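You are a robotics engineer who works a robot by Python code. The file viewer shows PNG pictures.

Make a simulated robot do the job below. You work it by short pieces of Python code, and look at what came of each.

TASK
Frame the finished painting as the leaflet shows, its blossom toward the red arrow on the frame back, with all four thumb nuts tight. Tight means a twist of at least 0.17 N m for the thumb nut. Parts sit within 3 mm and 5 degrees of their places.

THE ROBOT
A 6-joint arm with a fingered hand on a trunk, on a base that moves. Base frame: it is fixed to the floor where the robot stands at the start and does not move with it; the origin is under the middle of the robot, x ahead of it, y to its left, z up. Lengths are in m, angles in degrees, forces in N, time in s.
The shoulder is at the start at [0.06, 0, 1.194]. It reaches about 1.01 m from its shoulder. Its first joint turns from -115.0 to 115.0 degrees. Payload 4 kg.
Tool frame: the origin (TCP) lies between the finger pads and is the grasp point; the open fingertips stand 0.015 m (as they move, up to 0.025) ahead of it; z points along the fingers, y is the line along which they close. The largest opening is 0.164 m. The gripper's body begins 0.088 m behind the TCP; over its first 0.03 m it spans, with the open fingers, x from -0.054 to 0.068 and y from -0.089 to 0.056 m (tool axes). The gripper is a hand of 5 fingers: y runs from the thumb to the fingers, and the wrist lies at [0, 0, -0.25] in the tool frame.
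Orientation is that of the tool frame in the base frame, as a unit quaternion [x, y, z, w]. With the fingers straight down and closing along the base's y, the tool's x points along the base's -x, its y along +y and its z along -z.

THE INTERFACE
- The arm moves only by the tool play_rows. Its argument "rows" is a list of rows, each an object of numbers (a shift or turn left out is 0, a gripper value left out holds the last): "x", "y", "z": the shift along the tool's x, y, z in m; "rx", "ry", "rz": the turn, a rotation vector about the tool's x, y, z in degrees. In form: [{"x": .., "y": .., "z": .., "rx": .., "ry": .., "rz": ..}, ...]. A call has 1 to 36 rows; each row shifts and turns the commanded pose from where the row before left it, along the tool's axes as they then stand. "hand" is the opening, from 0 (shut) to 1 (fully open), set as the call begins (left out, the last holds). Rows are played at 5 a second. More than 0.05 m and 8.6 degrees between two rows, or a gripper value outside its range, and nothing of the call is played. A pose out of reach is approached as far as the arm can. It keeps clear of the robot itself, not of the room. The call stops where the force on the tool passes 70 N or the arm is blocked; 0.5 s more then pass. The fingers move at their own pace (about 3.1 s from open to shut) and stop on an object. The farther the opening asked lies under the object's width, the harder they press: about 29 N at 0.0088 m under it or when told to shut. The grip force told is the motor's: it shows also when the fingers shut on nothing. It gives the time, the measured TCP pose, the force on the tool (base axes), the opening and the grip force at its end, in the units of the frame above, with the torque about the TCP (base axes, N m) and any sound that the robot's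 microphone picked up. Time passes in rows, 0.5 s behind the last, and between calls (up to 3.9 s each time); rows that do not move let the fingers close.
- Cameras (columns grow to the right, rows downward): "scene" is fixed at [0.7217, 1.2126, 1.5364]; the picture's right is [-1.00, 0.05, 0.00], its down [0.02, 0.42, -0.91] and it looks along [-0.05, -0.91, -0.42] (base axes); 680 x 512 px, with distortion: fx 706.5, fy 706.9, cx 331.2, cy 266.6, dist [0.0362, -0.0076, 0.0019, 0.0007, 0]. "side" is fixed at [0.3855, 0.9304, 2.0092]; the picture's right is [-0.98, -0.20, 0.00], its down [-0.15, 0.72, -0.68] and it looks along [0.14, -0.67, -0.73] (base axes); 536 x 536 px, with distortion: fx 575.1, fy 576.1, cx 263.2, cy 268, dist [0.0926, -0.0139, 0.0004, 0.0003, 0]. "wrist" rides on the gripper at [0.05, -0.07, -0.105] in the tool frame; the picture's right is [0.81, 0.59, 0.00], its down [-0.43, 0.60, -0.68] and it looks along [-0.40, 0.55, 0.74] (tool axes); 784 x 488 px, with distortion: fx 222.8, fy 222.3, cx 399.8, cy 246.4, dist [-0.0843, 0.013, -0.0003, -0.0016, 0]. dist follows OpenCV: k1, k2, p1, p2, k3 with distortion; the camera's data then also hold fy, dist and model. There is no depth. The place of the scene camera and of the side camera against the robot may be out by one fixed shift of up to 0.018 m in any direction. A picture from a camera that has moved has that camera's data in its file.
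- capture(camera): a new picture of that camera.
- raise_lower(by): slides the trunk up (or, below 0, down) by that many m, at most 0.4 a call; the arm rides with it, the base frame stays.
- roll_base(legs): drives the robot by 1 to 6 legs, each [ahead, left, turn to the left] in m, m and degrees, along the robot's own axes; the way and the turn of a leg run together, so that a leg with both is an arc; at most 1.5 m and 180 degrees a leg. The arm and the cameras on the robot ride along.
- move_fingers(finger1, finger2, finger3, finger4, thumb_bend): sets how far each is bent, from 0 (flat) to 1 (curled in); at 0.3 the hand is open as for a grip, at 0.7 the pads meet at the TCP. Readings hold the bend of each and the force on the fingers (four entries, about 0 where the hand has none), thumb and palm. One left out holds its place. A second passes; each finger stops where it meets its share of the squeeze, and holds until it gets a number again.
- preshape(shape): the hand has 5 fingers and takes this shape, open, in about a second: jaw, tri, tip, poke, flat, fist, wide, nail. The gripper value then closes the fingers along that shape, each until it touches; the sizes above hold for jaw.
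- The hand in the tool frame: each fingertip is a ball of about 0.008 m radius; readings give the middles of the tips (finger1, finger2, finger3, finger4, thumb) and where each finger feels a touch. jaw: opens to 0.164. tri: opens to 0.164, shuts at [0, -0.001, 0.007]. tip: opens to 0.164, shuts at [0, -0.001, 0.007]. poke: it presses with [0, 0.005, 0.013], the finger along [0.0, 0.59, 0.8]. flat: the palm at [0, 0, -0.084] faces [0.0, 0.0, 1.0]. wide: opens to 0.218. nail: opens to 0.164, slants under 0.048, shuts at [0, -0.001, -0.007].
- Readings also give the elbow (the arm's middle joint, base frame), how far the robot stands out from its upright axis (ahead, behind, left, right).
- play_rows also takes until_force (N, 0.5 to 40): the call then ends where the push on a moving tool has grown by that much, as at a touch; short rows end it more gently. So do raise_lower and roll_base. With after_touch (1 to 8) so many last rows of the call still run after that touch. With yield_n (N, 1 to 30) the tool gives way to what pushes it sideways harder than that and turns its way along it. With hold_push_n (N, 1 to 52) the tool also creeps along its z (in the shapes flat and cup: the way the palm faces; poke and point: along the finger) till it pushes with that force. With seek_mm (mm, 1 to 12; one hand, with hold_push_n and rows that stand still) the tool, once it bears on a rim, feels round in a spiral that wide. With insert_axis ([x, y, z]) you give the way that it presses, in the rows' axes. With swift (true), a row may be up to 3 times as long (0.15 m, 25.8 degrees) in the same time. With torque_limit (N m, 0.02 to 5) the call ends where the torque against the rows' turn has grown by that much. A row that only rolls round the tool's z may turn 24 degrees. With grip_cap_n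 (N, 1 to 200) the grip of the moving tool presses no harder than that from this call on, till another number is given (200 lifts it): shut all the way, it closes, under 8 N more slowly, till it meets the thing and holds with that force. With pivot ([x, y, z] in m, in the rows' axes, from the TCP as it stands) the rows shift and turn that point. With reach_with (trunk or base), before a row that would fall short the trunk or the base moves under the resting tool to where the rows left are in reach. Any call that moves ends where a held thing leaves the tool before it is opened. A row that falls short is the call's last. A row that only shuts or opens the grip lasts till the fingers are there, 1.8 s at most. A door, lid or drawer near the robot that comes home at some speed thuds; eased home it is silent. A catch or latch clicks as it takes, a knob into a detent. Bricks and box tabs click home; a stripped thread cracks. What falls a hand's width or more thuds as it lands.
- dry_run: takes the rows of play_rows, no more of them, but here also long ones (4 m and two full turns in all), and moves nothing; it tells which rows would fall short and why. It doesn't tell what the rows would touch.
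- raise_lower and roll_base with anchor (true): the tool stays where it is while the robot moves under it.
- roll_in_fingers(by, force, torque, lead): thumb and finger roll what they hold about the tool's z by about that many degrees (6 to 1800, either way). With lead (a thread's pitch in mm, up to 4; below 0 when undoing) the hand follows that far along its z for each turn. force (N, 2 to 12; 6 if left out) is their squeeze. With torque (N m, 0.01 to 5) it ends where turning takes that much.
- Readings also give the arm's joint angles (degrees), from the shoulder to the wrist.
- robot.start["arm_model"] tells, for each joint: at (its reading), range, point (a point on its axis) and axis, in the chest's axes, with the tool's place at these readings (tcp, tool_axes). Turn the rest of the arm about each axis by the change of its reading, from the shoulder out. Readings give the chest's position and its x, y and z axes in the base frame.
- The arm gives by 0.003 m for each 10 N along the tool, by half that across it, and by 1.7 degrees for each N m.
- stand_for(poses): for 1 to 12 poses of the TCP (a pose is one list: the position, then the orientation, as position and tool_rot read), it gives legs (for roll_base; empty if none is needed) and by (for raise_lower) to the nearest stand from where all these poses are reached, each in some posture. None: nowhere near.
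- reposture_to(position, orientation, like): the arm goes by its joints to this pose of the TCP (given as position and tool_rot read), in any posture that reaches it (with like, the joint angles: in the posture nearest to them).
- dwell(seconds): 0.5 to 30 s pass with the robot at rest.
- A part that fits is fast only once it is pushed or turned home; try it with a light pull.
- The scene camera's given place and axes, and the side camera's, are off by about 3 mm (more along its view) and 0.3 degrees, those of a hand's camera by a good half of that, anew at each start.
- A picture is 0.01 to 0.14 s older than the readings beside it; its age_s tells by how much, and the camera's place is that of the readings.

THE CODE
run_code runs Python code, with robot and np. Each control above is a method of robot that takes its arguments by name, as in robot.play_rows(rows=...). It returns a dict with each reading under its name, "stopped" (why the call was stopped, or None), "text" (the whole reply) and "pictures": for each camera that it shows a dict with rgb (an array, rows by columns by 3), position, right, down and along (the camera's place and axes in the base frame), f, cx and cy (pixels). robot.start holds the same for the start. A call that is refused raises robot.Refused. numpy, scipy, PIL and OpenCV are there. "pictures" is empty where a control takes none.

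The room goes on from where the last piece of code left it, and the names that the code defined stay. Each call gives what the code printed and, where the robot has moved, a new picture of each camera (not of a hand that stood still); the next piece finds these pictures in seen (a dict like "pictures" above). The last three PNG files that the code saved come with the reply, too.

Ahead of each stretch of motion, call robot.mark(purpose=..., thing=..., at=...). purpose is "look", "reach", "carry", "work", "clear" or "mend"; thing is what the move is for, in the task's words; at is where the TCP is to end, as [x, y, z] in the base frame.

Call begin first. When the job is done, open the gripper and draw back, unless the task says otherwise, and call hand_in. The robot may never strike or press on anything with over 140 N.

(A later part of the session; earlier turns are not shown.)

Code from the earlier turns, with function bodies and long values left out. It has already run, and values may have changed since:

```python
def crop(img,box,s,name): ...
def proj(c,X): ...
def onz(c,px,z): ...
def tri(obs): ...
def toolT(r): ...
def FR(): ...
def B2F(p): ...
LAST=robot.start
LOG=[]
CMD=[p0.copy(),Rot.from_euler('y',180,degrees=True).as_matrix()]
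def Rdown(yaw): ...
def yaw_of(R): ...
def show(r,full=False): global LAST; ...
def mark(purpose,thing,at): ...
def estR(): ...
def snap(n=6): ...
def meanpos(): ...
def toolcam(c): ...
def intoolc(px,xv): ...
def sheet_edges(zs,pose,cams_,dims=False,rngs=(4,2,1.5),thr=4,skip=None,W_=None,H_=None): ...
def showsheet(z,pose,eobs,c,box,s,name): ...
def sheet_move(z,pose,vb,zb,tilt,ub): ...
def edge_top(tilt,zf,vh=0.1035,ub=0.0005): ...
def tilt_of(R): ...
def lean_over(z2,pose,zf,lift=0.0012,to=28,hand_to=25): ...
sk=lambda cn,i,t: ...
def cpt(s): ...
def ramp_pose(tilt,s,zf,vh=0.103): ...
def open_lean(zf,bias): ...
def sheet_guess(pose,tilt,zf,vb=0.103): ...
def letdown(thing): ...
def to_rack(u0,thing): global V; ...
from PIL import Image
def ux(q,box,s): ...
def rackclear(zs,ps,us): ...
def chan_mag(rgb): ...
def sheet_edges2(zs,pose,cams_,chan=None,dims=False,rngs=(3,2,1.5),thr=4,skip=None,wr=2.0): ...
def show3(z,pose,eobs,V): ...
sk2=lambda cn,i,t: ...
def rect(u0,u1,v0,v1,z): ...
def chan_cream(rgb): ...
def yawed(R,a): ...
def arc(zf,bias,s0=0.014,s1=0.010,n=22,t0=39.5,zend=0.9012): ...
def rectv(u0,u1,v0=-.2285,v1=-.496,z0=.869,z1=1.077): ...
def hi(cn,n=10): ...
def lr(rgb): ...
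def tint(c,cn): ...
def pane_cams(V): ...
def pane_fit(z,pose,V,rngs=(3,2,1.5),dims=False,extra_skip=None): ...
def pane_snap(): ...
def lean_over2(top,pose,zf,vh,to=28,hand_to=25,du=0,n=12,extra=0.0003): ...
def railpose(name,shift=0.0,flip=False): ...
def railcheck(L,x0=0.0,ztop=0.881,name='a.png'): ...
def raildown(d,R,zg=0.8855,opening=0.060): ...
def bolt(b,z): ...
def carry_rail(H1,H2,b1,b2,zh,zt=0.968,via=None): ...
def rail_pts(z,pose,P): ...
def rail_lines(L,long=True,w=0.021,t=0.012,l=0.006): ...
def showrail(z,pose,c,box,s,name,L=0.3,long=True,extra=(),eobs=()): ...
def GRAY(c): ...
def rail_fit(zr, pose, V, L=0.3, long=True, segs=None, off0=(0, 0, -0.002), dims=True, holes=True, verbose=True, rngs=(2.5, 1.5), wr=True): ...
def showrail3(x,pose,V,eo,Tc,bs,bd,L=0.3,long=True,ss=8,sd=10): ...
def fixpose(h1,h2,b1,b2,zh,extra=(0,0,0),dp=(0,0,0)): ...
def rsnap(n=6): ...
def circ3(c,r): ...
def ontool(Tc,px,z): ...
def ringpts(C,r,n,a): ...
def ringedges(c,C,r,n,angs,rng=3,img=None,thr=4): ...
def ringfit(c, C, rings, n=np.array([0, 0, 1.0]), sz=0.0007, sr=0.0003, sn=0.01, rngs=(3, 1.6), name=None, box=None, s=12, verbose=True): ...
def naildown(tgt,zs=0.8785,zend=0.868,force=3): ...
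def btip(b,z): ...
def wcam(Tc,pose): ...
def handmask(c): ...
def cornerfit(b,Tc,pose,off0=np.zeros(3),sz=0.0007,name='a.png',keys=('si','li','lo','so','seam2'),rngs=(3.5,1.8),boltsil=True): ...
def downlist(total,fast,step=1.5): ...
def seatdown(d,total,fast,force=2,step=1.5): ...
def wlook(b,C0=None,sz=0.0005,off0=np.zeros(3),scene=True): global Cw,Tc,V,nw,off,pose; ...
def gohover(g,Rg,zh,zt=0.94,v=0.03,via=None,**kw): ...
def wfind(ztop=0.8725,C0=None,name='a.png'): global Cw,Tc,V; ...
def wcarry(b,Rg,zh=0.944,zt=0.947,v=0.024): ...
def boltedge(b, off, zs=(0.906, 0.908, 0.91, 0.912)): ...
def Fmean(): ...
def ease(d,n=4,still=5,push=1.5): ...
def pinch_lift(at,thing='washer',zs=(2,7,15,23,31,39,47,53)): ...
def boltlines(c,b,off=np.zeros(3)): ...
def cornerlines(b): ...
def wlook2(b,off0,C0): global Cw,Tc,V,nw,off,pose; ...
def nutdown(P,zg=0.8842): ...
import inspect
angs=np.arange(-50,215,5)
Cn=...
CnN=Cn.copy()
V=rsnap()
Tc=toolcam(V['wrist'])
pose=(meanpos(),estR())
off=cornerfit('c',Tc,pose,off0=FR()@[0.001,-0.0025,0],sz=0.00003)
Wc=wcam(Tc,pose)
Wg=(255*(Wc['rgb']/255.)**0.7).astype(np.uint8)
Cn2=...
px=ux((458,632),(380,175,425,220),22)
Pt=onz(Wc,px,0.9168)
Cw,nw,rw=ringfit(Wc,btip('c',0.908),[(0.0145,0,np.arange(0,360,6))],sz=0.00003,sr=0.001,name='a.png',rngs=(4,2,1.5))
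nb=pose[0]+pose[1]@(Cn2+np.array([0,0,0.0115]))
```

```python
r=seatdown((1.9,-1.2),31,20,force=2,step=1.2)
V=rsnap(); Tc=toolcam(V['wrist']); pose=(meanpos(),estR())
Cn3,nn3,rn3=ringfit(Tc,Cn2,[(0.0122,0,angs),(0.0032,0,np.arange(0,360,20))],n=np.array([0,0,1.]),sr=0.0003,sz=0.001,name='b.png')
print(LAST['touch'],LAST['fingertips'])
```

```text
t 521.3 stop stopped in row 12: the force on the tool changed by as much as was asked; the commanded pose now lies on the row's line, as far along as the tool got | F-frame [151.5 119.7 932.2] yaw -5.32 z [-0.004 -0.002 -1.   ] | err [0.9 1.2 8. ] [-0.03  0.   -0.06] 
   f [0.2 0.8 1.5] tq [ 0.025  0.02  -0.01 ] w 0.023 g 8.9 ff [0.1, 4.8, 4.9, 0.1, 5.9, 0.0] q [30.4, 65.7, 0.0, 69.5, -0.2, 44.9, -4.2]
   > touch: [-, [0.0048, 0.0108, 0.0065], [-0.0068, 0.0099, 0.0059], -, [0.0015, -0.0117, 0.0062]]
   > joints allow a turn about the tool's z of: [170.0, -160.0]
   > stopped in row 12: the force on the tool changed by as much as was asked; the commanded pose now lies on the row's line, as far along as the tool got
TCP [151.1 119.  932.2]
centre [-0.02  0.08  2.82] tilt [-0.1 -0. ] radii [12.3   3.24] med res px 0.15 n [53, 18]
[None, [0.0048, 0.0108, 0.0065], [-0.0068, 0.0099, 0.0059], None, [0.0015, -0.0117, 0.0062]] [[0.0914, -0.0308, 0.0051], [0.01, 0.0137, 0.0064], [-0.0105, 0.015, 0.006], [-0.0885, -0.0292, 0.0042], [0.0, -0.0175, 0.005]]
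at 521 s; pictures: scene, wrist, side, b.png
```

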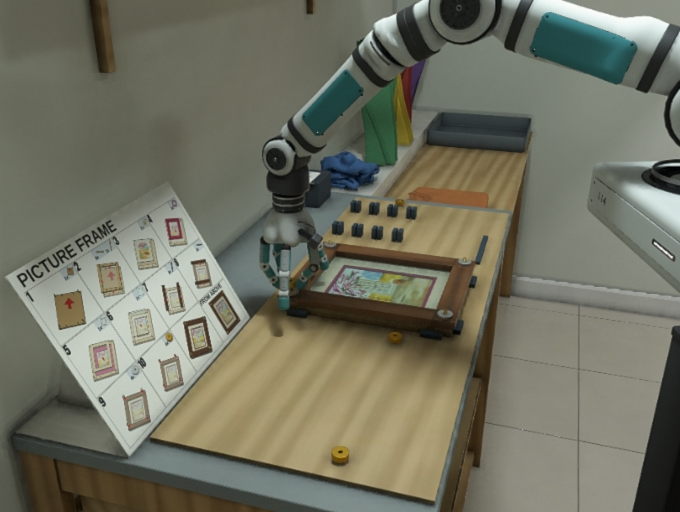

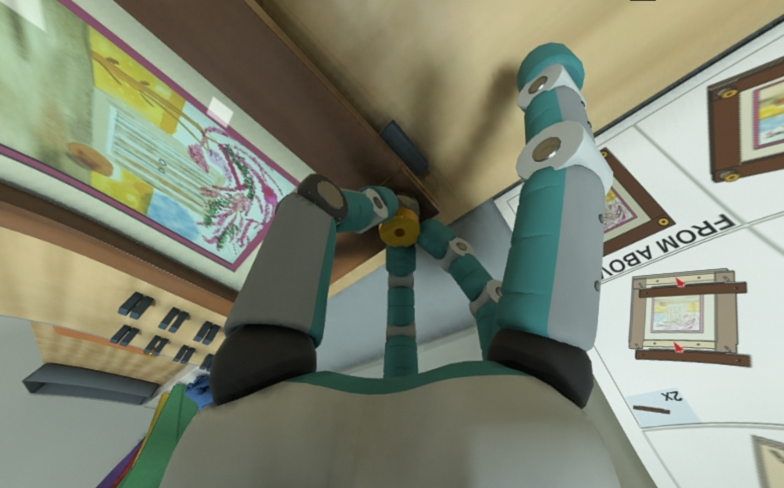

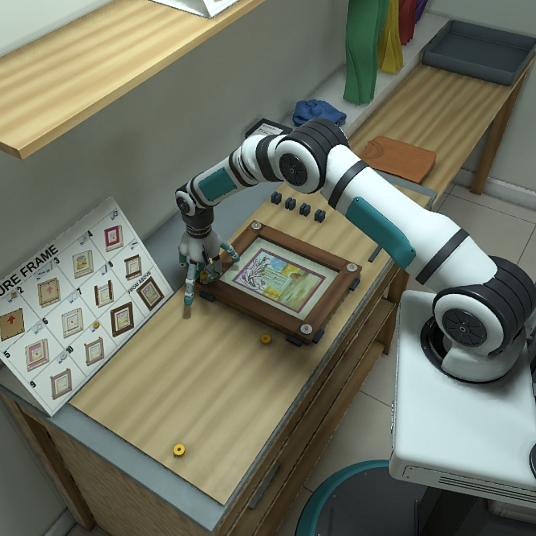

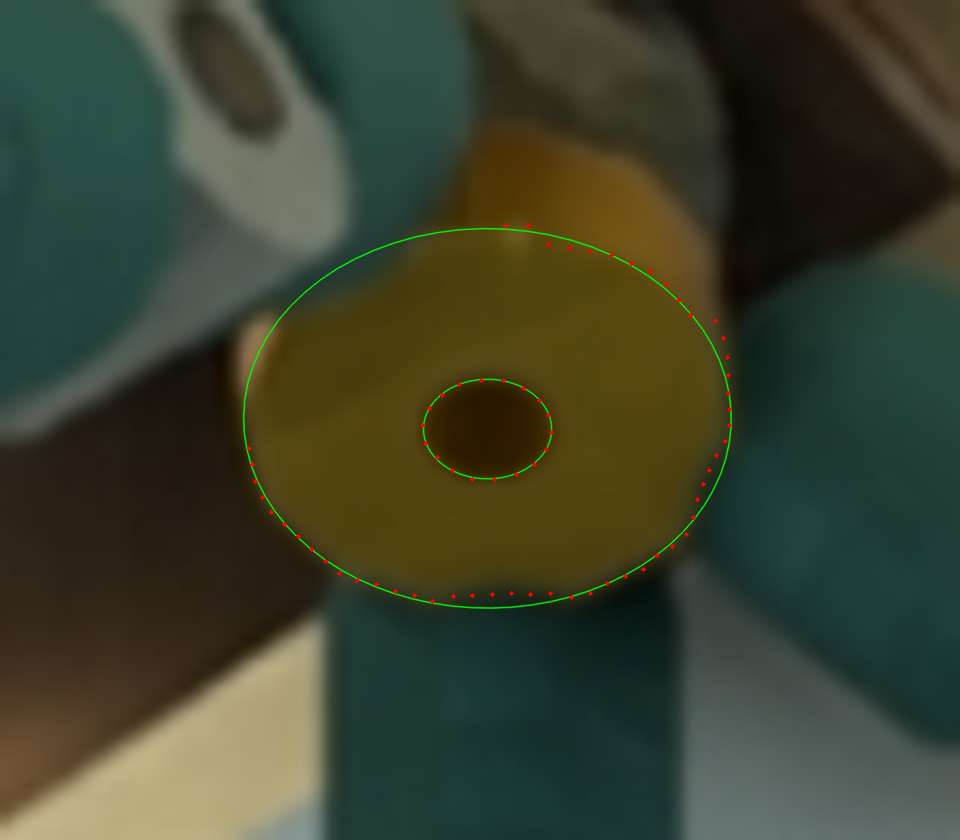

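```python
Wc=wcam(Tc,pose)
def two(P,name='a.png',w=28,s=9):
    ims=[]
    for k in ('scene','side'):
        c=V[k]; q=proj(c,P); sc=c['rgb'].shape[1]/(680 if k=='scene' else 536)
        box=(int(q[0]-w*sc),int(q[1]-w*sc),int(q[0]+w*sc),int(q[1]+w*sc))
        im=Image.fromarray((255*(c['rgb']/255.)**0.65).astype(np.uint8)).crop(box).resize((2*w*s,2*w*s),Image.BICUBIC); ims.append(np.array(im))
    Image.fromarray(np.hstack(ims)).save(name)
two(btip('c',0.917))
off=cornerfit('c',Tc,pose,off0=FR()@[0.0,-0.001,0],sz=0.00003,name='b.png')
print(np.round(B2F(pose[0]+pose[1]@(Cn3+[0,0,0.0115]))*1000,2))
for l in LOG[-3:]: print(l['ft_force'],l['ft_torque'])
```

```text
frame offset F [ 0.46 -0.91 -0.  ] {'li': (15, np.float64(0.1)), 'lo': (24, np.float64(1.0)), 'so': (6, np.float64(0.07))}
[151.08 118.93 917.89]
[0.0, 0.7, -0.7] [0.03, -0.06, 0.0]
[0.2, -0.7, 0.0] [0.01, 0.0, 0.01]
[0.5, 0.7, 1.5] [0.03, 0.01, -0.01]
at 521 s; pictures: a.png, b.png
```

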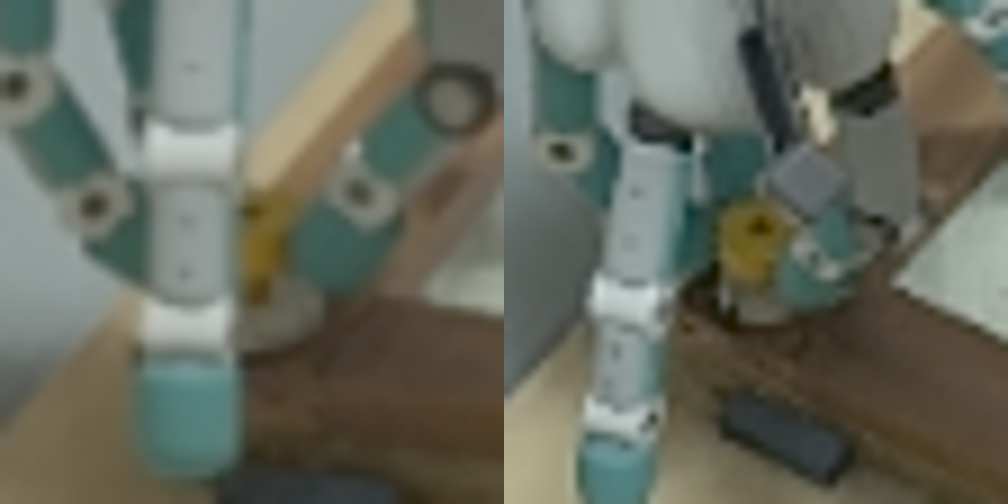

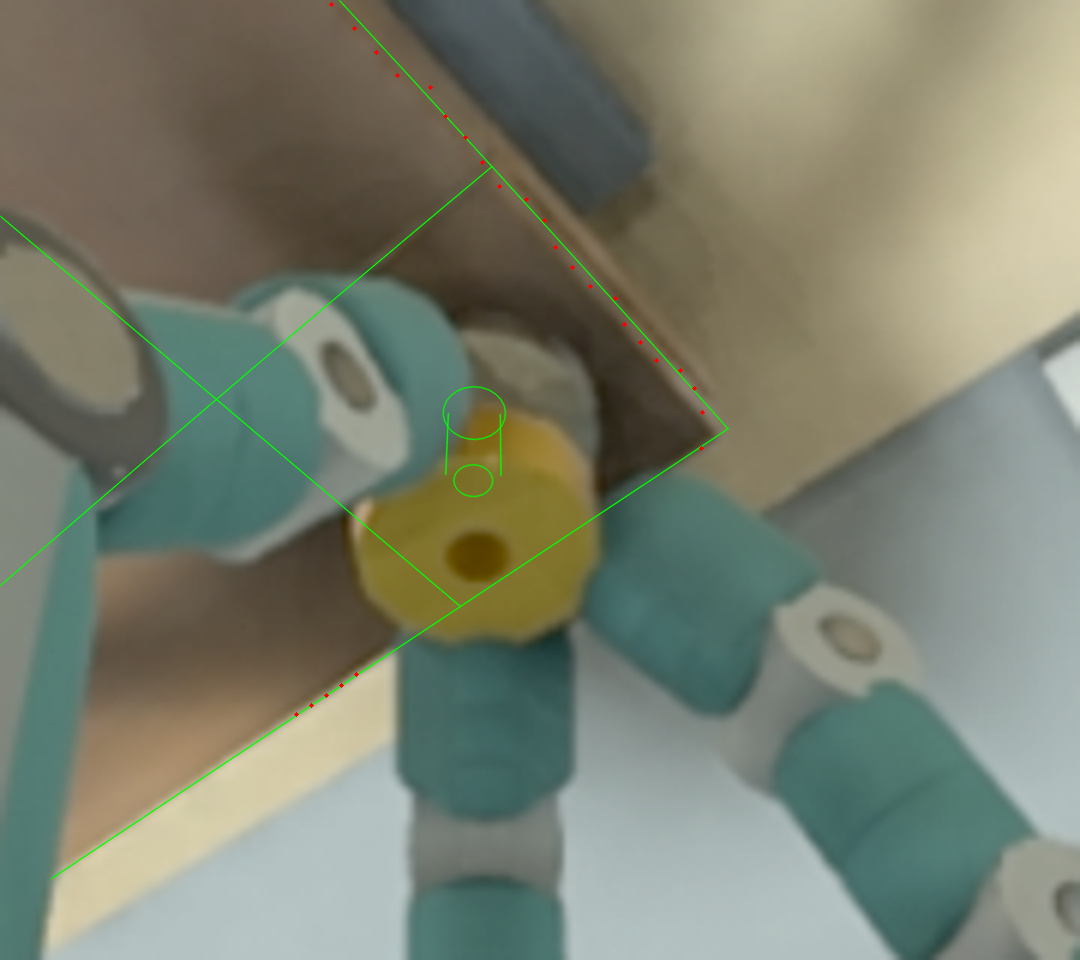

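```python
r=ease((-0.5,-0.2),n=2,still=5,push=2)
print(LAST['text'])
```

```text
t 522.9 stop None | F-frame [150.6 118.5 930.5] yaw -5.38 z [-0.004 -0.002 -1.   ] | err [ 0.  -0.3 -1.7] [ 0.01 -0.   -0.06] 
   f [ 0.3 -2.4  1.3] tq [-0.012 -0.026 -0.01 ] w 0.023 g 9.0 ff [0.0, 3.9, 5.5, 0.0, 5.8, 0.0] q [30.4, 65.8, 0.0, 69.6, -0.2, 44.7, -4.2]
   > mean force: [0.37, -1.0, 0.86]
   > touch: [-, [0.0049, 0.0109, 0.0061], [-0.0071, 0.0096, 0.0061], -, [0.001, -0.0116, 0.0059]]
   > joints allow a turn about the tool's z of: [170.0, -160.0]
TCP [150.3 118.3 930.4] mean F [ 0.7  -0.8   0.86]
clock: 522.9
position: [0.7331, -0.0277, 0.9305]
tool_rot: [0.849, 0.529, -0.002, -0.001]
ft_force: [-0.6, -2.3, 1.3]
mean force: [0.37, -1.0, 0.86]
ft_torque: [-0.02, -0.02, -0.01]
width: 0.023
gripper_force: 9.0
shape: tip
bend: [0.25, 0.66, 0.65, 0.27, 0.64]
finger forces: [0.0, 3.9, 5.5, 0.0, 5.8, 0.0]
fingertips: [[0.0914, -0.0308, 0.0051], [0.01, 0.0137, 0.0064], [-0.0105, 0.015, 0.006], [-0.0885, -0.0292, 0.0042], [0.0, -0.0169, 0.0063]]
touch: [-, [0.0049, 0.0109, 0.0061], [-0.0071, 0.0096, 0.0061], -, [0.001, -0.0116, 0.0059]]
joint angles: [30.4, 65.8, 0.0, 69.6, -0.2, 44.7, -4.2]
elbow: [0.4633, 0.1323, 1.4447]
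joints allow a turn about the tool's z of: [170.0, -160.0]
trunk travel left (down, up): [-0.862, 0.128]
robot x, y, heading: [0.1117, 0.2999, -0.1]
stands out: [0.685, 0.338, 0.308, 0.41]
chest position: [0.1139, 0.3017, 1.333]
chest axes: [[1.0, -0.0008, -0.002], [0.0008, 1.0, 0.0007], [0.002, -0.0007, 1.0]]
at 523 s; pictures: scene, wrist, side
```

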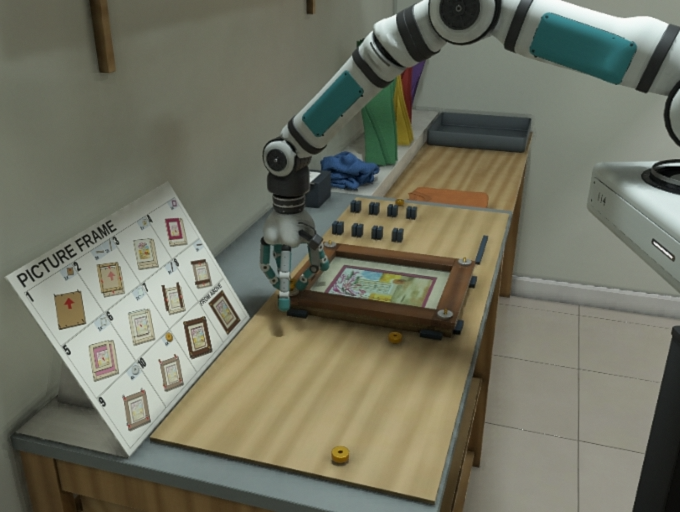

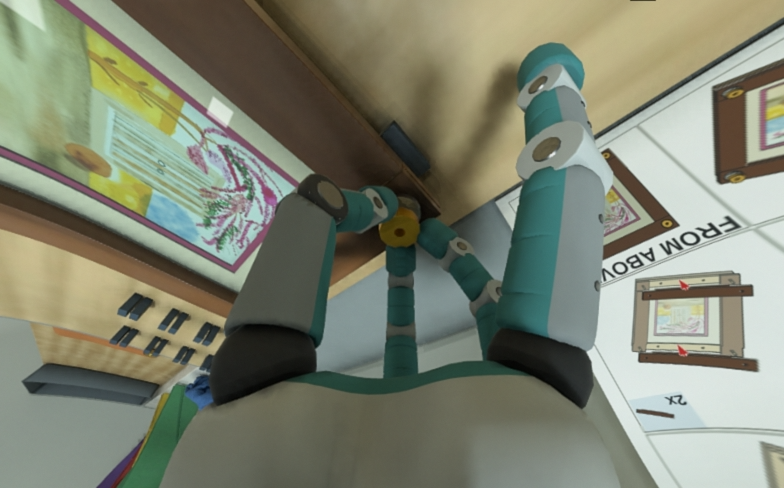

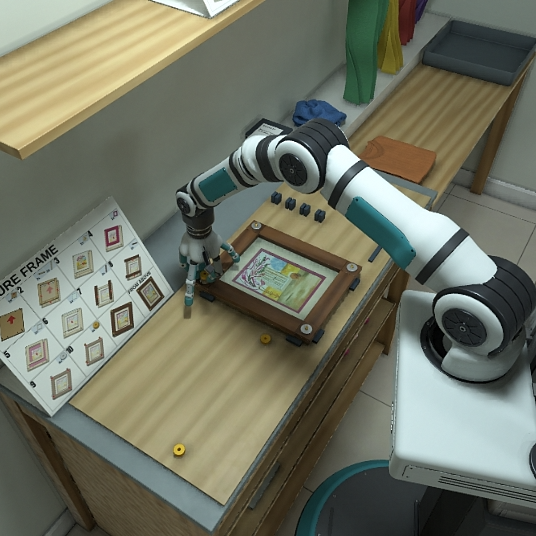

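```python
r=ease((0.4,-0.7),n=2,still=6,push=2.5)
V=rsnap(); Tc=toolcam(V['wrist']); pose=(meanpos(),estR())
Cn4,nn4,rn4=ringfit(Tc,Cn3,[(0.0122,0,angs),(0.0032,0,np.arange(0,360,20))],n=np.array([0,0,1.]),sr=0.0001,sz=0.001,name='b.png',sn=0.03)
off=cornerfit('c',Tc,pose,off0=FR()@[0.0,-0.001,0],sz=0.00003,name='a.png')
print(np.round(B2F(pose[0]+pose[1]@(Cn4+[0,0,0.0115]))*1000,2))
```

```text
t 524.6 stop None | F-frame [150.8 117.2 928.1] yaw -5.32 z [-0.004 -0.002 -1.   ] | err [ 0.1 -0.4 -2.3] [-0.   -0.01  0.04] 
   f [ 0.5 -2.1  2.5] tq [ 0.001 -0.032  0.01 ] w 0.0229 g 9.8 ff [0.0, 3.9, 5.3, 0.0, 5.9, 0.1] q [30.4, 66.3, 0.0, 69.2, -0.2, 44.6, -4.3]
   > mean force: [0.15, -1.36, 1.1]
   > touch: [-, [0.005, 0.0104, 0.006], [-0.0073, 0.0104, 0.0057], -, [0.0014, -0.0119, 0.0052]]
   > joints allow a turn about the tool's z of: [170.0, -160.0]
TCP [150.5 117.7 927.6] mean F [ 0.62 -1.22  1.1 ]
centre [ 0.08 -0.42  1.93] tilt [ 0.1 -0.5] radii [12.25  3.21] med res px 0.12 n [52, 18]
frame offset F [ 0.1  -1.13 -0.  ] {'li': (14, np.float64(0.11)), 'lo': (24, np.float64(1.19)), 'so': (6, np.float64(0.02))}
[150.04 117.77 914.12]
at 525 s; pictures: scene, wrist, side, b.png, a.png
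```

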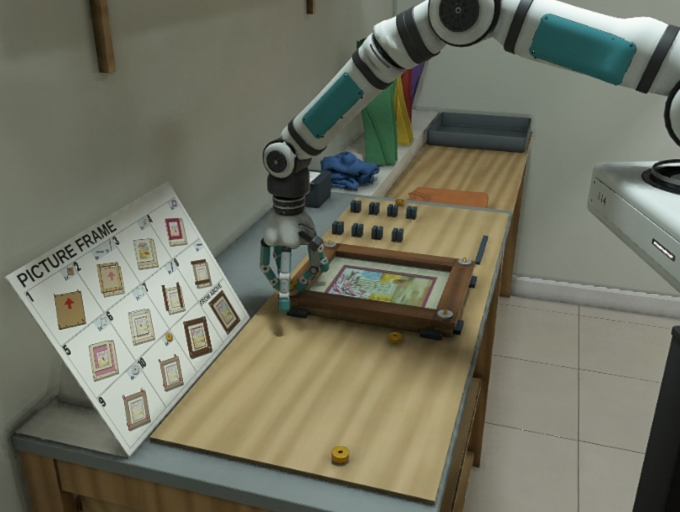

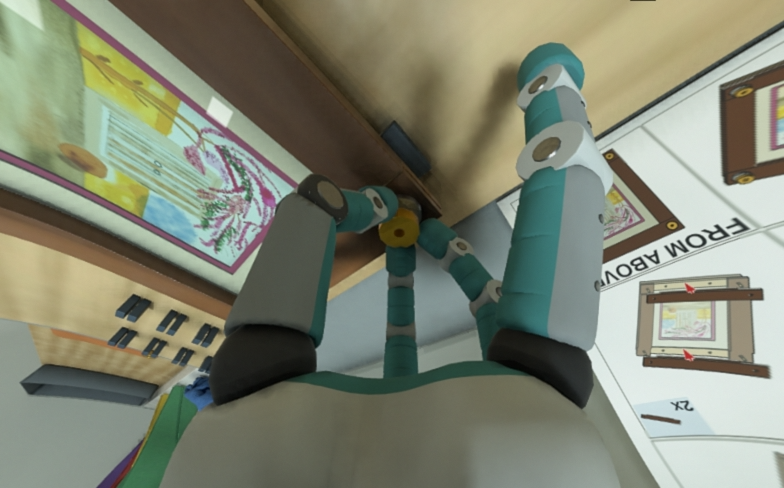

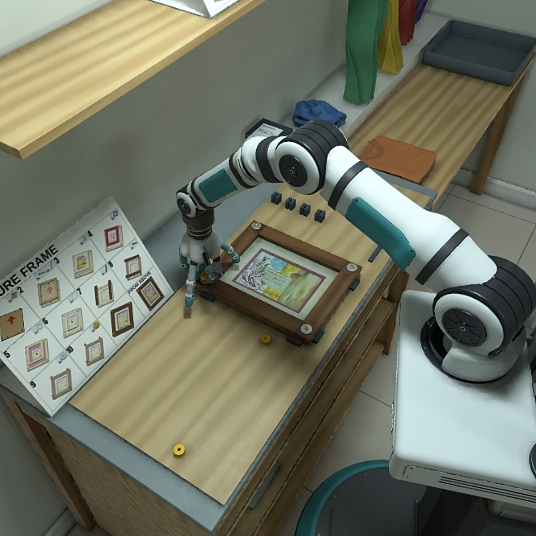

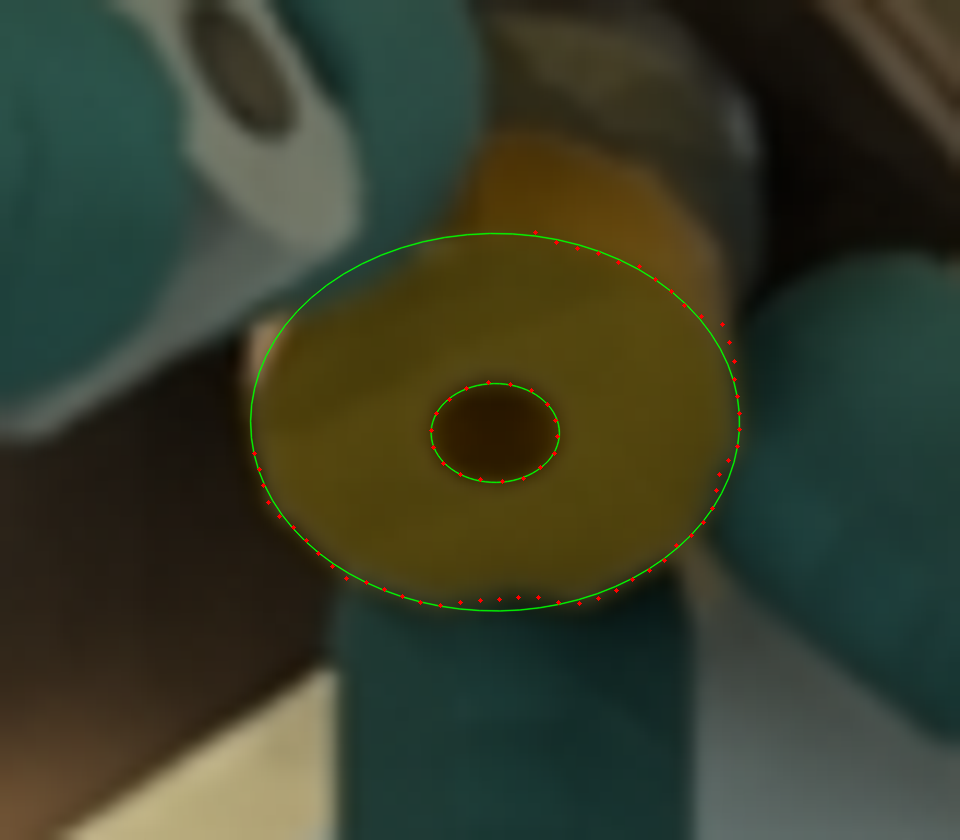

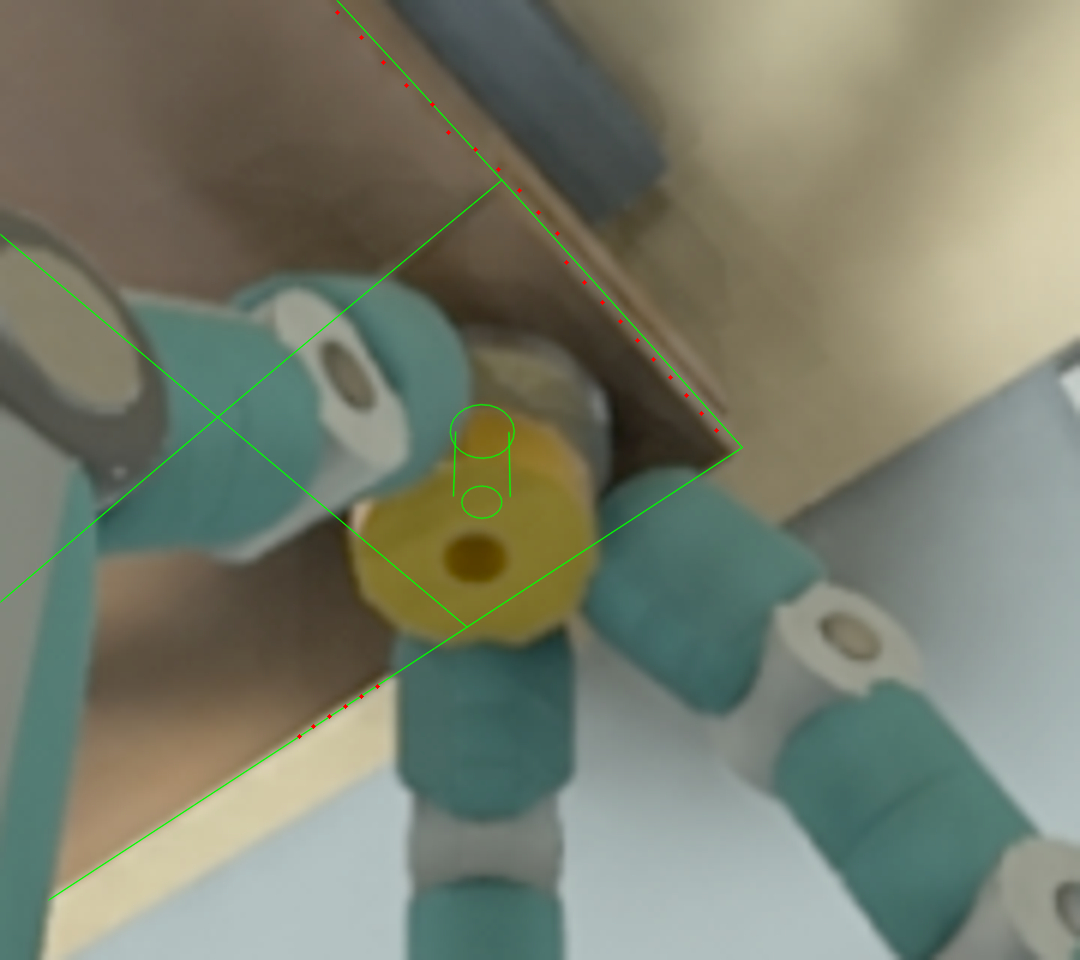

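```python
for l in LOG[-45:]:
    mf=[x for x in l['text'].split('\n') if x.startswith('mean force')]
    p,R=toolT(l)
    print(l['clock'],np.round(B2F(p)*1000,1),'yaw %.0f'%yaw_of(R),np.round(np.array(l['ft_force'])@FR(),1), np.round(np.array(eval(mf[0].split(':')[1]))@FR(),2) if mf else '', l['width'])
```

```text
410.4 [-149.6 -121.5  909.5] yaw -2 [-0.9  1.9  2.6] [-0.83  0.94  1.9 ] 0.0969
413.1 [-152.  -119.8  906.8] yaw -2 [-0.1 -0.8  1.9] [-0.11 -0.07  0.93] 0.0969
414.6 [-152.1 -119.7  906.3] yaw -2 [-0.4  0.2 -0.6] [ 0.16 -0.14  0.5 ] 0.0411
420.9 [  19.1 -526.4  893.9] yaw -2 [-0.5  0.2  0.6]  0.0411
423.8 [  23.9 -526.4  868.9] yaw -2 [-0.8  0.4  3.2]  0.0406
425.1 [  24.2 -526.4  868.6] yaw -2 [0.1 1.  2.7] [0.24 0.29 2.86] 0.0232
426.1 [  23.9 -526.3  868.7] yaw -2 [-0.1 -0.9  3.1] [-0.01  0.02  3.24] 0.0955
428.1 [  21.6 -527.6  920.7] yaw -2 [ 0.   0.2 -0.4]  0.0961
433.8 [ 149.5 -120.3  943.6] yaw -2 [0.  0.  0.4]  0.0961
436.4 [ 150.1 -122.7  919.4] yaw -1 [-0.7  1.   0.4]  0.0961
438.5 [ 150.4 -122.6  914.1] yaw -1 [0.3 0.1 0.3] [-0.07 -0.16 -0.45] 0.0961
440.0 [ 150.5 -122.6  909.5] yaw -1 [-0.1 -0.4  0.7]  0.0975
442.3 [ 149.3 -123.4  907.1] yaw -1 [0.8 0.2 0.6] [0.48 0.3  1.44] 0.0963
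444.1 [ 149.3 -123.6  906.9] yaw -1 [0.2 0.6 0.3] [0.27 0.26 0.23] 0.0411
449.4 [-89.3 230.  896.8] yaw -68 [ 0.4 -0.3  0.4]  0.0411
452.4 [-89.1 228.8 868.3] yaw -68 [ 0.3 -0.8  2.8]  0.0418
455.1 [-90.7 228.1 872.3] yaw -68 [-0.6 -0.2  4.9] [-0.04  0.11  4.83] 0.0216
456.0 [-90.8 228.2 872. ] yaw -68 [-0.1  1.1  4.2] [0.12 0.46 4.47] 0.0936
458.3 [-89.8 227.8 931.7] yaw -68 [-0.4 -0.1 -0.1]  0.0913
460.7 [-150.4  121.2  943.8] yaw -68 [ 0.3 -1.   0.1]  0.0913
464.8 [-150.   117.   911.1] yaw -68 [-0.2  1.2  0.2]  0.0913
467.2 [-147.9  117.8  906. ] yaw -68 [-0.4 -0.4  1.7] [-0.23  0.16  0.24] 0.0913
469.8 [-147.8  117.8  906.9] yaw -68 [ 0.7 -0.4 -0.1] [-0.05 -0.14  0.26] 0.0411
471.2 [-148.9  117.6  945.2] yaw -68 [ 0.1  0.1 -0.5]  0.0411
473.8 [-149.1  460.3  945.7] yaw -68 [ 0.2 -0.7 -0.5]  0.0411
478.1 [139.2 520.4 896.3] yaw -52 [-0.1 -0.5 -0.8]  0.0411
481.2 [138.8 519.9 869.5] yaw -52 [-0.4  0.8  1.9]  0.0408
482.3 [140.1 518.8 869.6] yaw -52 [ 0.8 -0.4  2.8] [0.43 0.23 3.21] 0.0224
483.2 [138.1 520.6 868.4] yaw -52 [0.4 0.3 1.8] [-0.03  0.06  1.94] 0.0955
485.2 [137.9 519.4 920.5] yaw -52 [ 0.1 -0.5 -0.5]  0.0922
491.0 [152.  116.7 943.2] yaw -25 [-0.5 -0.7 -0.4]  0.0922
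493.6 [150.7 118.7 919. ] yaw -25 [ 0.6 -2.4  0.6]  0.092
495.2 [150.4 118.1 916.8] yaw -25 [ 0.5  0.5 -0.6] [ 0.26 -0.35 -0.54] 0.092
497.6 [151.1 118.2 906.4] yaw -25 [-0.1 -0.7  0.9]  0.092
499.1 [151.1 118.4 906.1] yaw -25 [-0.2 -0.3 -0.3] [ 0.04 -0.08  0.52] 0.0406
500.6 [144.6 128.5 954.2] yaw -25 [-0.9  0.1 -0.4]  0.0408
501.5 [144.6 128.6 954.1] yaw -25 [ 0.4  0.  -0.2]  0.1542
507.0 [ 75.9 520.6 912.3] yaw -25 [ 0.5 -0.7 -0.6]  0.039
509.3 [ 76.8 519.5 884.2] yaw -25 [-0.6  0.6  0.3]  0.039
511.0 [ 76.9 519.6 884. ] yaw -25 [ 1.1 -0.   0.7] [ 0.08 -0.19  0.31] 0.0237
512.7 [ 75.8 518.  948.4] yaw -25 [-0.2  0.7 -0.7]  0.0237
518.3 [148.7 120.5 956.2] yaw -5 [ 0.4 -0.6  0. ]  0.0231
521.3 [151.5 119.7 932.2] yaw -5 [0.2 0.8 1.5]  0.023
522.9 [150.6 118.5 930.5] yaw -5 [ 0.3 -2.4  1.3] [ 0.7  -0.8   0.86] 0.023
524.6 [150.8 117.2 928.1] yaw -5 [ 0.5 -2.1  2.5] [ 0.62 -1.22  1.1 ] 0.0229
at 525 s; pictures: none, as the robot has not moved
```

```python
r=ease((0.3,-0.5),n=1,still=6,push=3)
V=rsnap(); Tc=toolcam(V['wrist']); pose=(meanpos(),estR())
Cn5,nn5,rn5=ringfit(Tc,Cn4,[(0.01225,0,angs),(0.0032,0,np.arange(0,360,20))],n=np.array([0,0,1.]),sr=0.0001,sz=0.001,name='b.png',sn=0.03)
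print(np.round(B2F(pose[0]+pose[1]@(Cn5+[0,0,0.0115]))*1000,2), proj(Tc,Cn5),proj(Tc,Cn4),proj(Tc,Cn3),proj(Tc,Cn2))
two(btip('c',0.917))
```

```text
t 526.3 stop None | F-frame [151.  117.  928.2] yaw -5.32 z [-0.004 -0.002 -1.   ] | err [ 0.2 -0.2  0.6] [-0.   -0.   -0.05] 
   f [-0.2  0.   1.7] tq [-0.015 -0.016  0.03 ] w 0.023 g 8.5 ff [0.0, 4.0, 4.8, 0.1, 6.4, 0.0] q [30.5, 66.3, 0.0, 69.0, -0.2, 44.8, -4.4]
   > mean force: [0.04, -0.34, 2.92]
   > touch: [-, [0.0045, 0.0107, 0.0059], [-0.0071, 0.0094, 0.0057], -, [0.0011, -0.0111, 0.0068]]
   > joints allow a turn about the tool's z of: [170.0, -160.0]
TCP [151.  117.  928.2] mean F [ 0.16 -0.3   2.92]
centre [ 0.32 -0.7   1.9 ] tilt [-0.3  0.2] radii [12.25  3.23] med res px 0.13 n [53, 18]
[150.24 117.39 914.77] [398.8191 232.2023] [398.7736 232.6478] [399.1319 232.3201] [399.6706 232.0474]
at 526 s; pictures: scene, wrist, side, b.png, a.png
```

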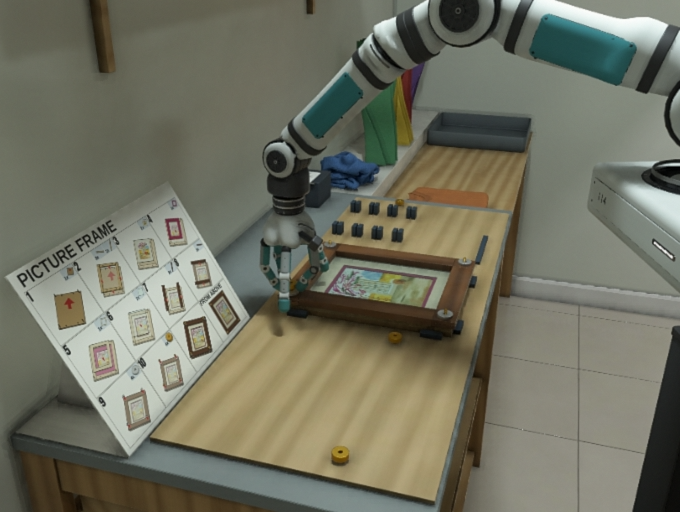

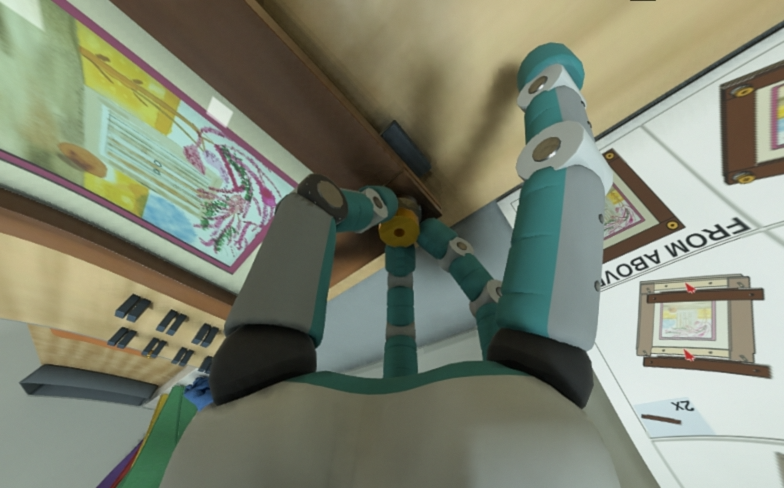

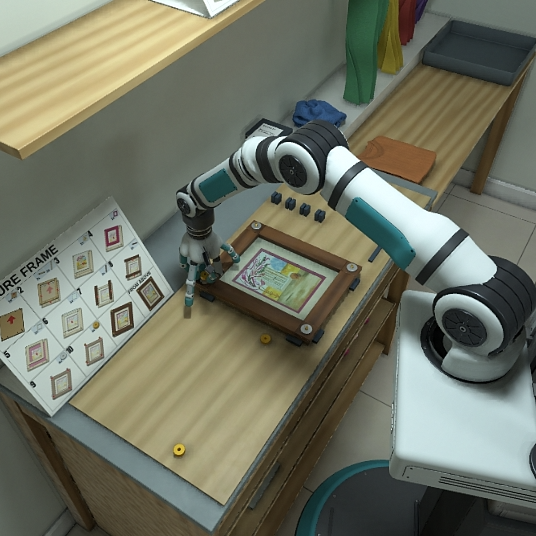

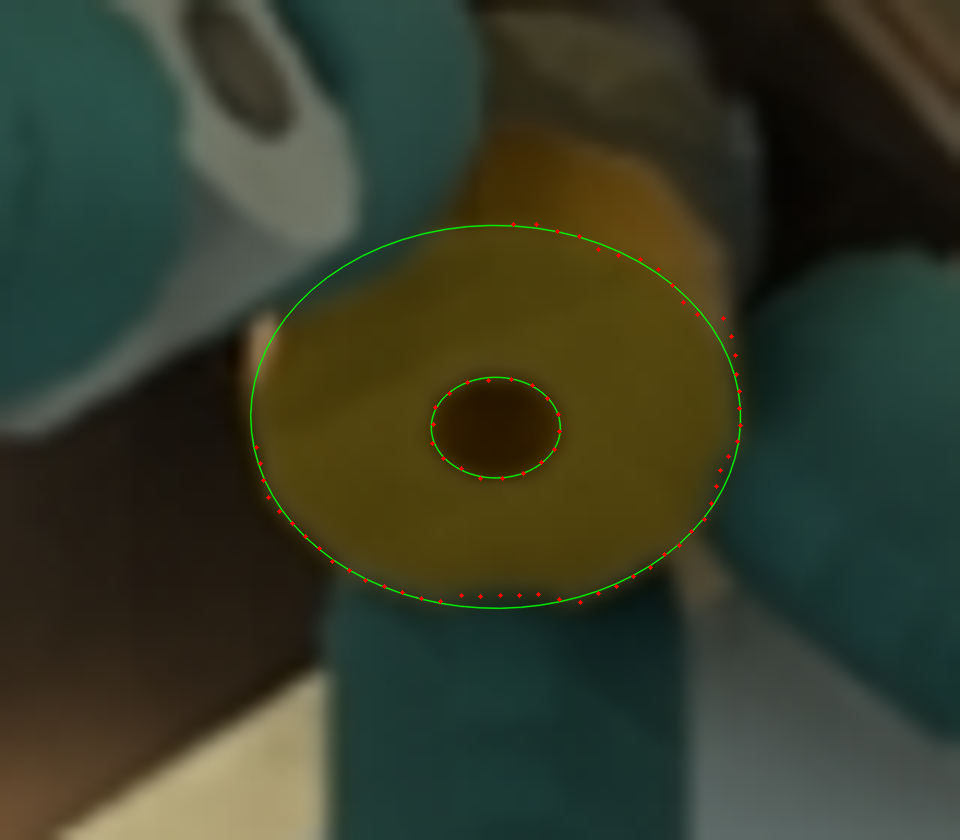

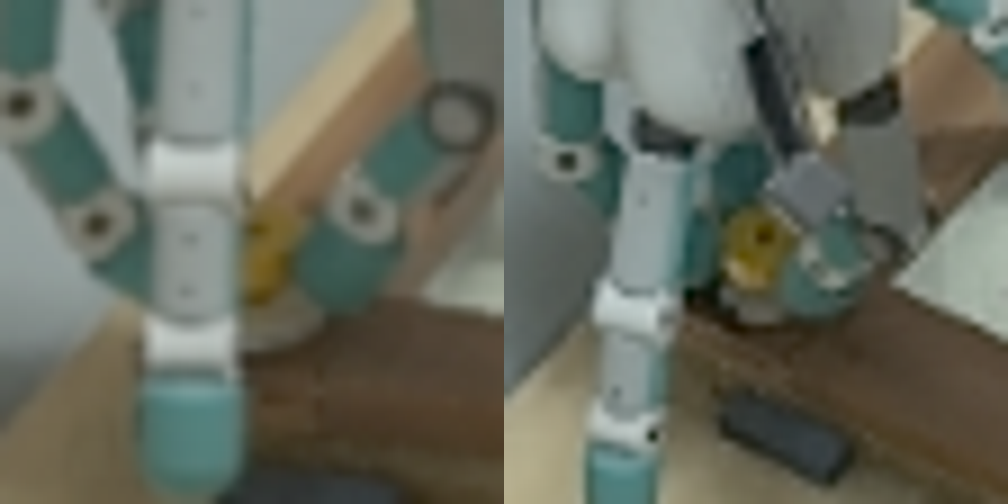

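```python
mark('work','thumb nut',btip('c',0.922))
r=robot.roll_in_fingers(by=360,force=6,torque=0.22,lead=1.0); show(r,full=True); CMD[0]=meanpos(); CMD[1]=estR()
V=rsnap(); Tc=toolcam(V['wrist']); pose=(meanpos(),estR())
Cn6,nn6,rn6=ringfit(Tc,Cn5,[(0.01225,0,angs),(0.0032,0,np.arange(0,360,20))],n=np.array([0,0,1.]),sr=0.0001,sz=0.001,name='b.png',sn=0.03)
print(np.round(B2F(pose[0]+pose[1]@(Cn6+[0,0,0.0115]))*1000,2), proj(Tc,Cn6))
two(btip('c',0.917))
```

```text
t 554.4 stop None | F-frame [150.1 117.2 926.3] yaw -5.22 z [ 0.  0. -1.] | err [-0.8  0.2 -1.9] [ 0.11 -0.23  0.05] 
   f [ 0.5 -0.2 -0.2] tq [ 0.028  0.011 -0.02 ] w 0.031 g 0.1 ff [0.0, 0.0, 0.0, 0.0, 0.0, 0.1] q [30.6, 66.3, 0.0, 69.4, 0.1, 44.2, -4.7]
   > clock: 554.4
   > position: [0.7322, -0.0287, 0.9263]
   > tool_rot: [0.848, 0.53, 0.0, 0.0]
   > ft_force: [0.4, -0.4, -0.2]
   > mean force: [0.06, -0.06, 0.05]
   > ft_torque: [0.03, 0.0, -0.02]
   > width: 0.031
   > gripper_force: 0.1
   > shape: tip
   > bend: [0.0, 0.62, 0.63, 0.0, 0.62]
   > finger forces: [0.0, 0.0, 0.0, 0.0, 0.0, 0.1]
   > fingertips: [[0.1113, -0.0358, -0.0094], [0.0149, 0.0201, 0.0071], [-0.0138, 0.0187, 0.0074], [-0.1117, -0.0363, -0.0112], [0.0002, -0.0238, 0.0068]]
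   > joint angles: [30.6, 66.3, 0.0, 69.4, 0.1, 44.2, -4.7]
   > elbow: [0.4622, 0.1265, 1.4406]
   > trunk travel left (down, up): [-0.862, 0.128]
   > robot x, y, heading: [0.1117, 0.2999, -0.1]
   > stands out: [0.688, 0.338, 0.308, 0.43]
   > chest position: [0.1139, 0.3019, 1.333]
   > chest axes: [[1.0, -0.0007, -0.002], [0.0007, 1.0, 0.0005], [0.002, -0.0005, 1.0]]
   > fingers rolled: 360.0
   > strokes: 4
centre [ 0.87 -0.36  2.13] tilt [-1.4 -0.1] radii [12.23  3.19] med res px 0.13 n [52, 18]
[149.85 118.   912.45] [399.894  231.8986]
at 554 s; pictures: scene, wrist, side, b.png, a.png
```

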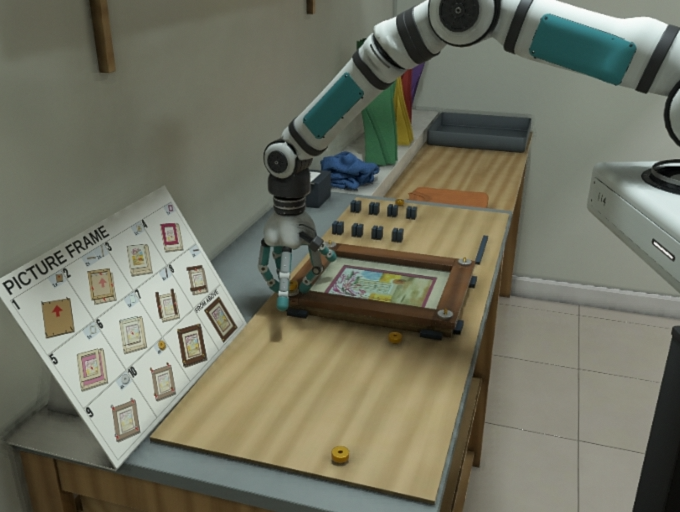

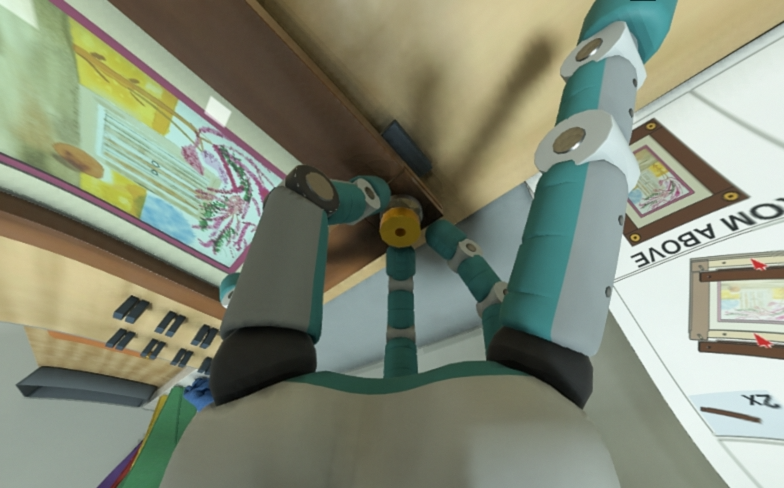

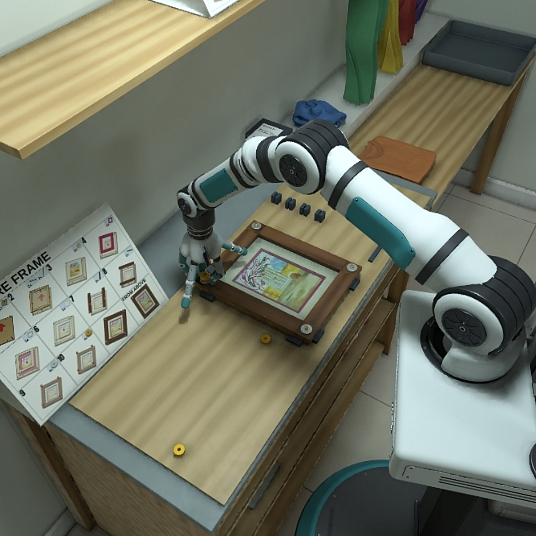

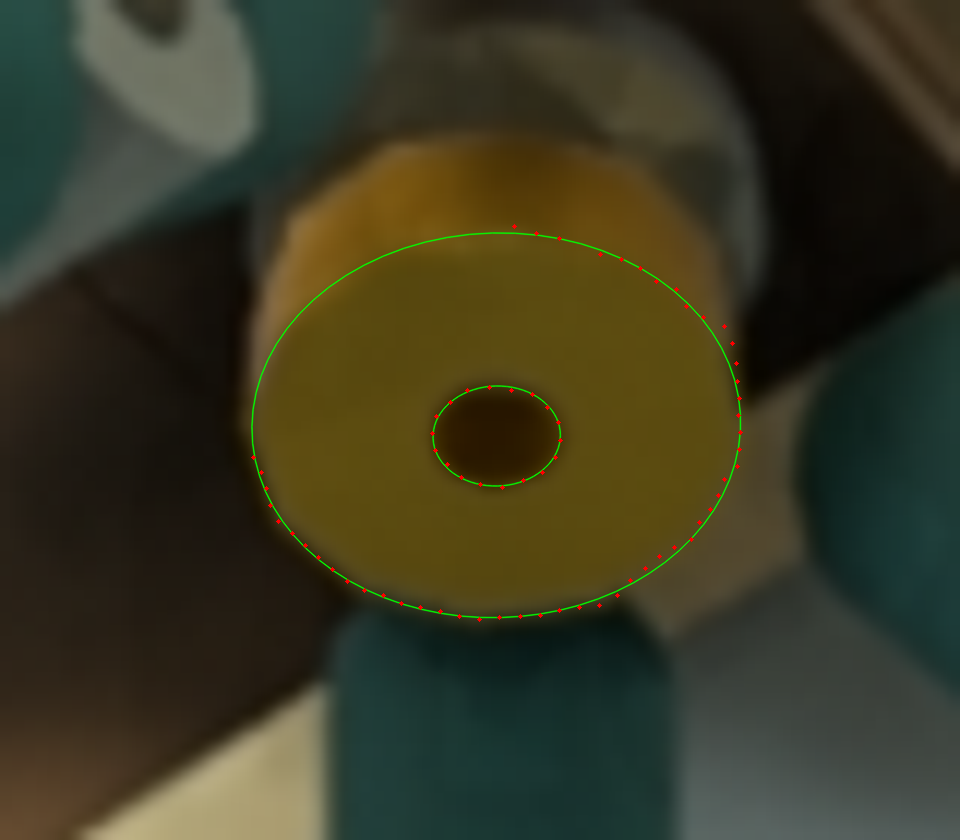

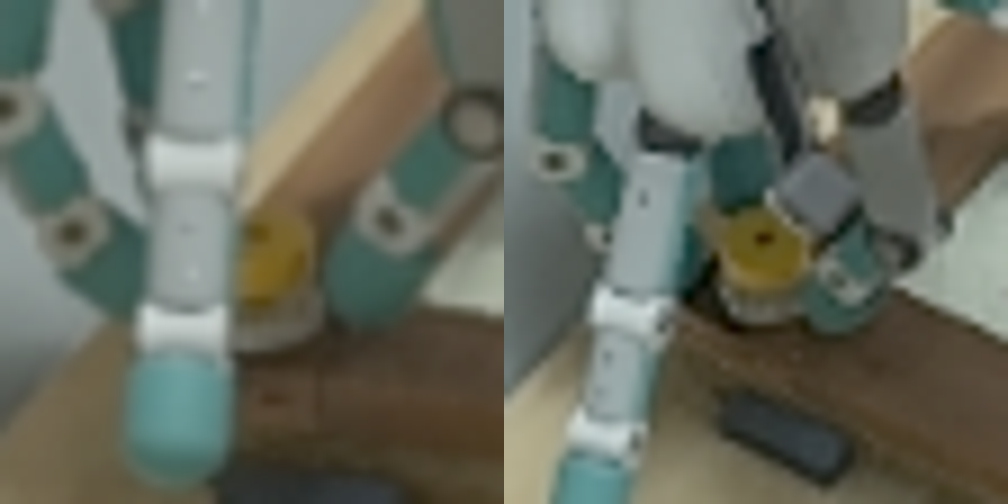

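```python
S0=robot.start['pictures']
a=np.vstack([np.hstack([S0['scene']['rgb'][160:500,0:300],np.array(Image.fromarray(V['scene']['rgb']).resize((680,512)))[160:500,0:300]]),])
Image.fromarray(a).resize((1800,1020),Image.BICUBIC).save('a.png')
b=np.hstack([S0['side']['rgb'][180:440,0:220],np.array(Image.fromarray(V['side']['rgb']).resize((536,536)))[180:440,0:220]])
Image.fromarray(b).resize((1760,1040),Image.BICUBIC).save('b.png')
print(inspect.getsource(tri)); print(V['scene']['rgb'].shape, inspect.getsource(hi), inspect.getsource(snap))
```

```text
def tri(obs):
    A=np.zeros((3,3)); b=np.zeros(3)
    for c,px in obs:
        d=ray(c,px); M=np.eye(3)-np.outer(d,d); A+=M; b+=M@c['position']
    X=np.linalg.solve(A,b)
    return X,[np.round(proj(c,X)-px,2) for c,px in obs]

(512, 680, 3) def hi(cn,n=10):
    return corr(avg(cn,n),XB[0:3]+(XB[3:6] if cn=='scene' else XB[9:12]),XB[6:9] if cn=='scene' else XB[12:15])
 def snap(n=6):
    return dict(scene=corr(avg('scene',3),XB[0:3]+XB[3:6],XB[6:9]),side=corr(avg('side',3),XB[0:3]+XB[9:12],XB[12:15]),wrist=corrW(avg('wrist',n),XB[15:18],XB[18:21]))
at 554 s; pictures: a.png, b.png
```

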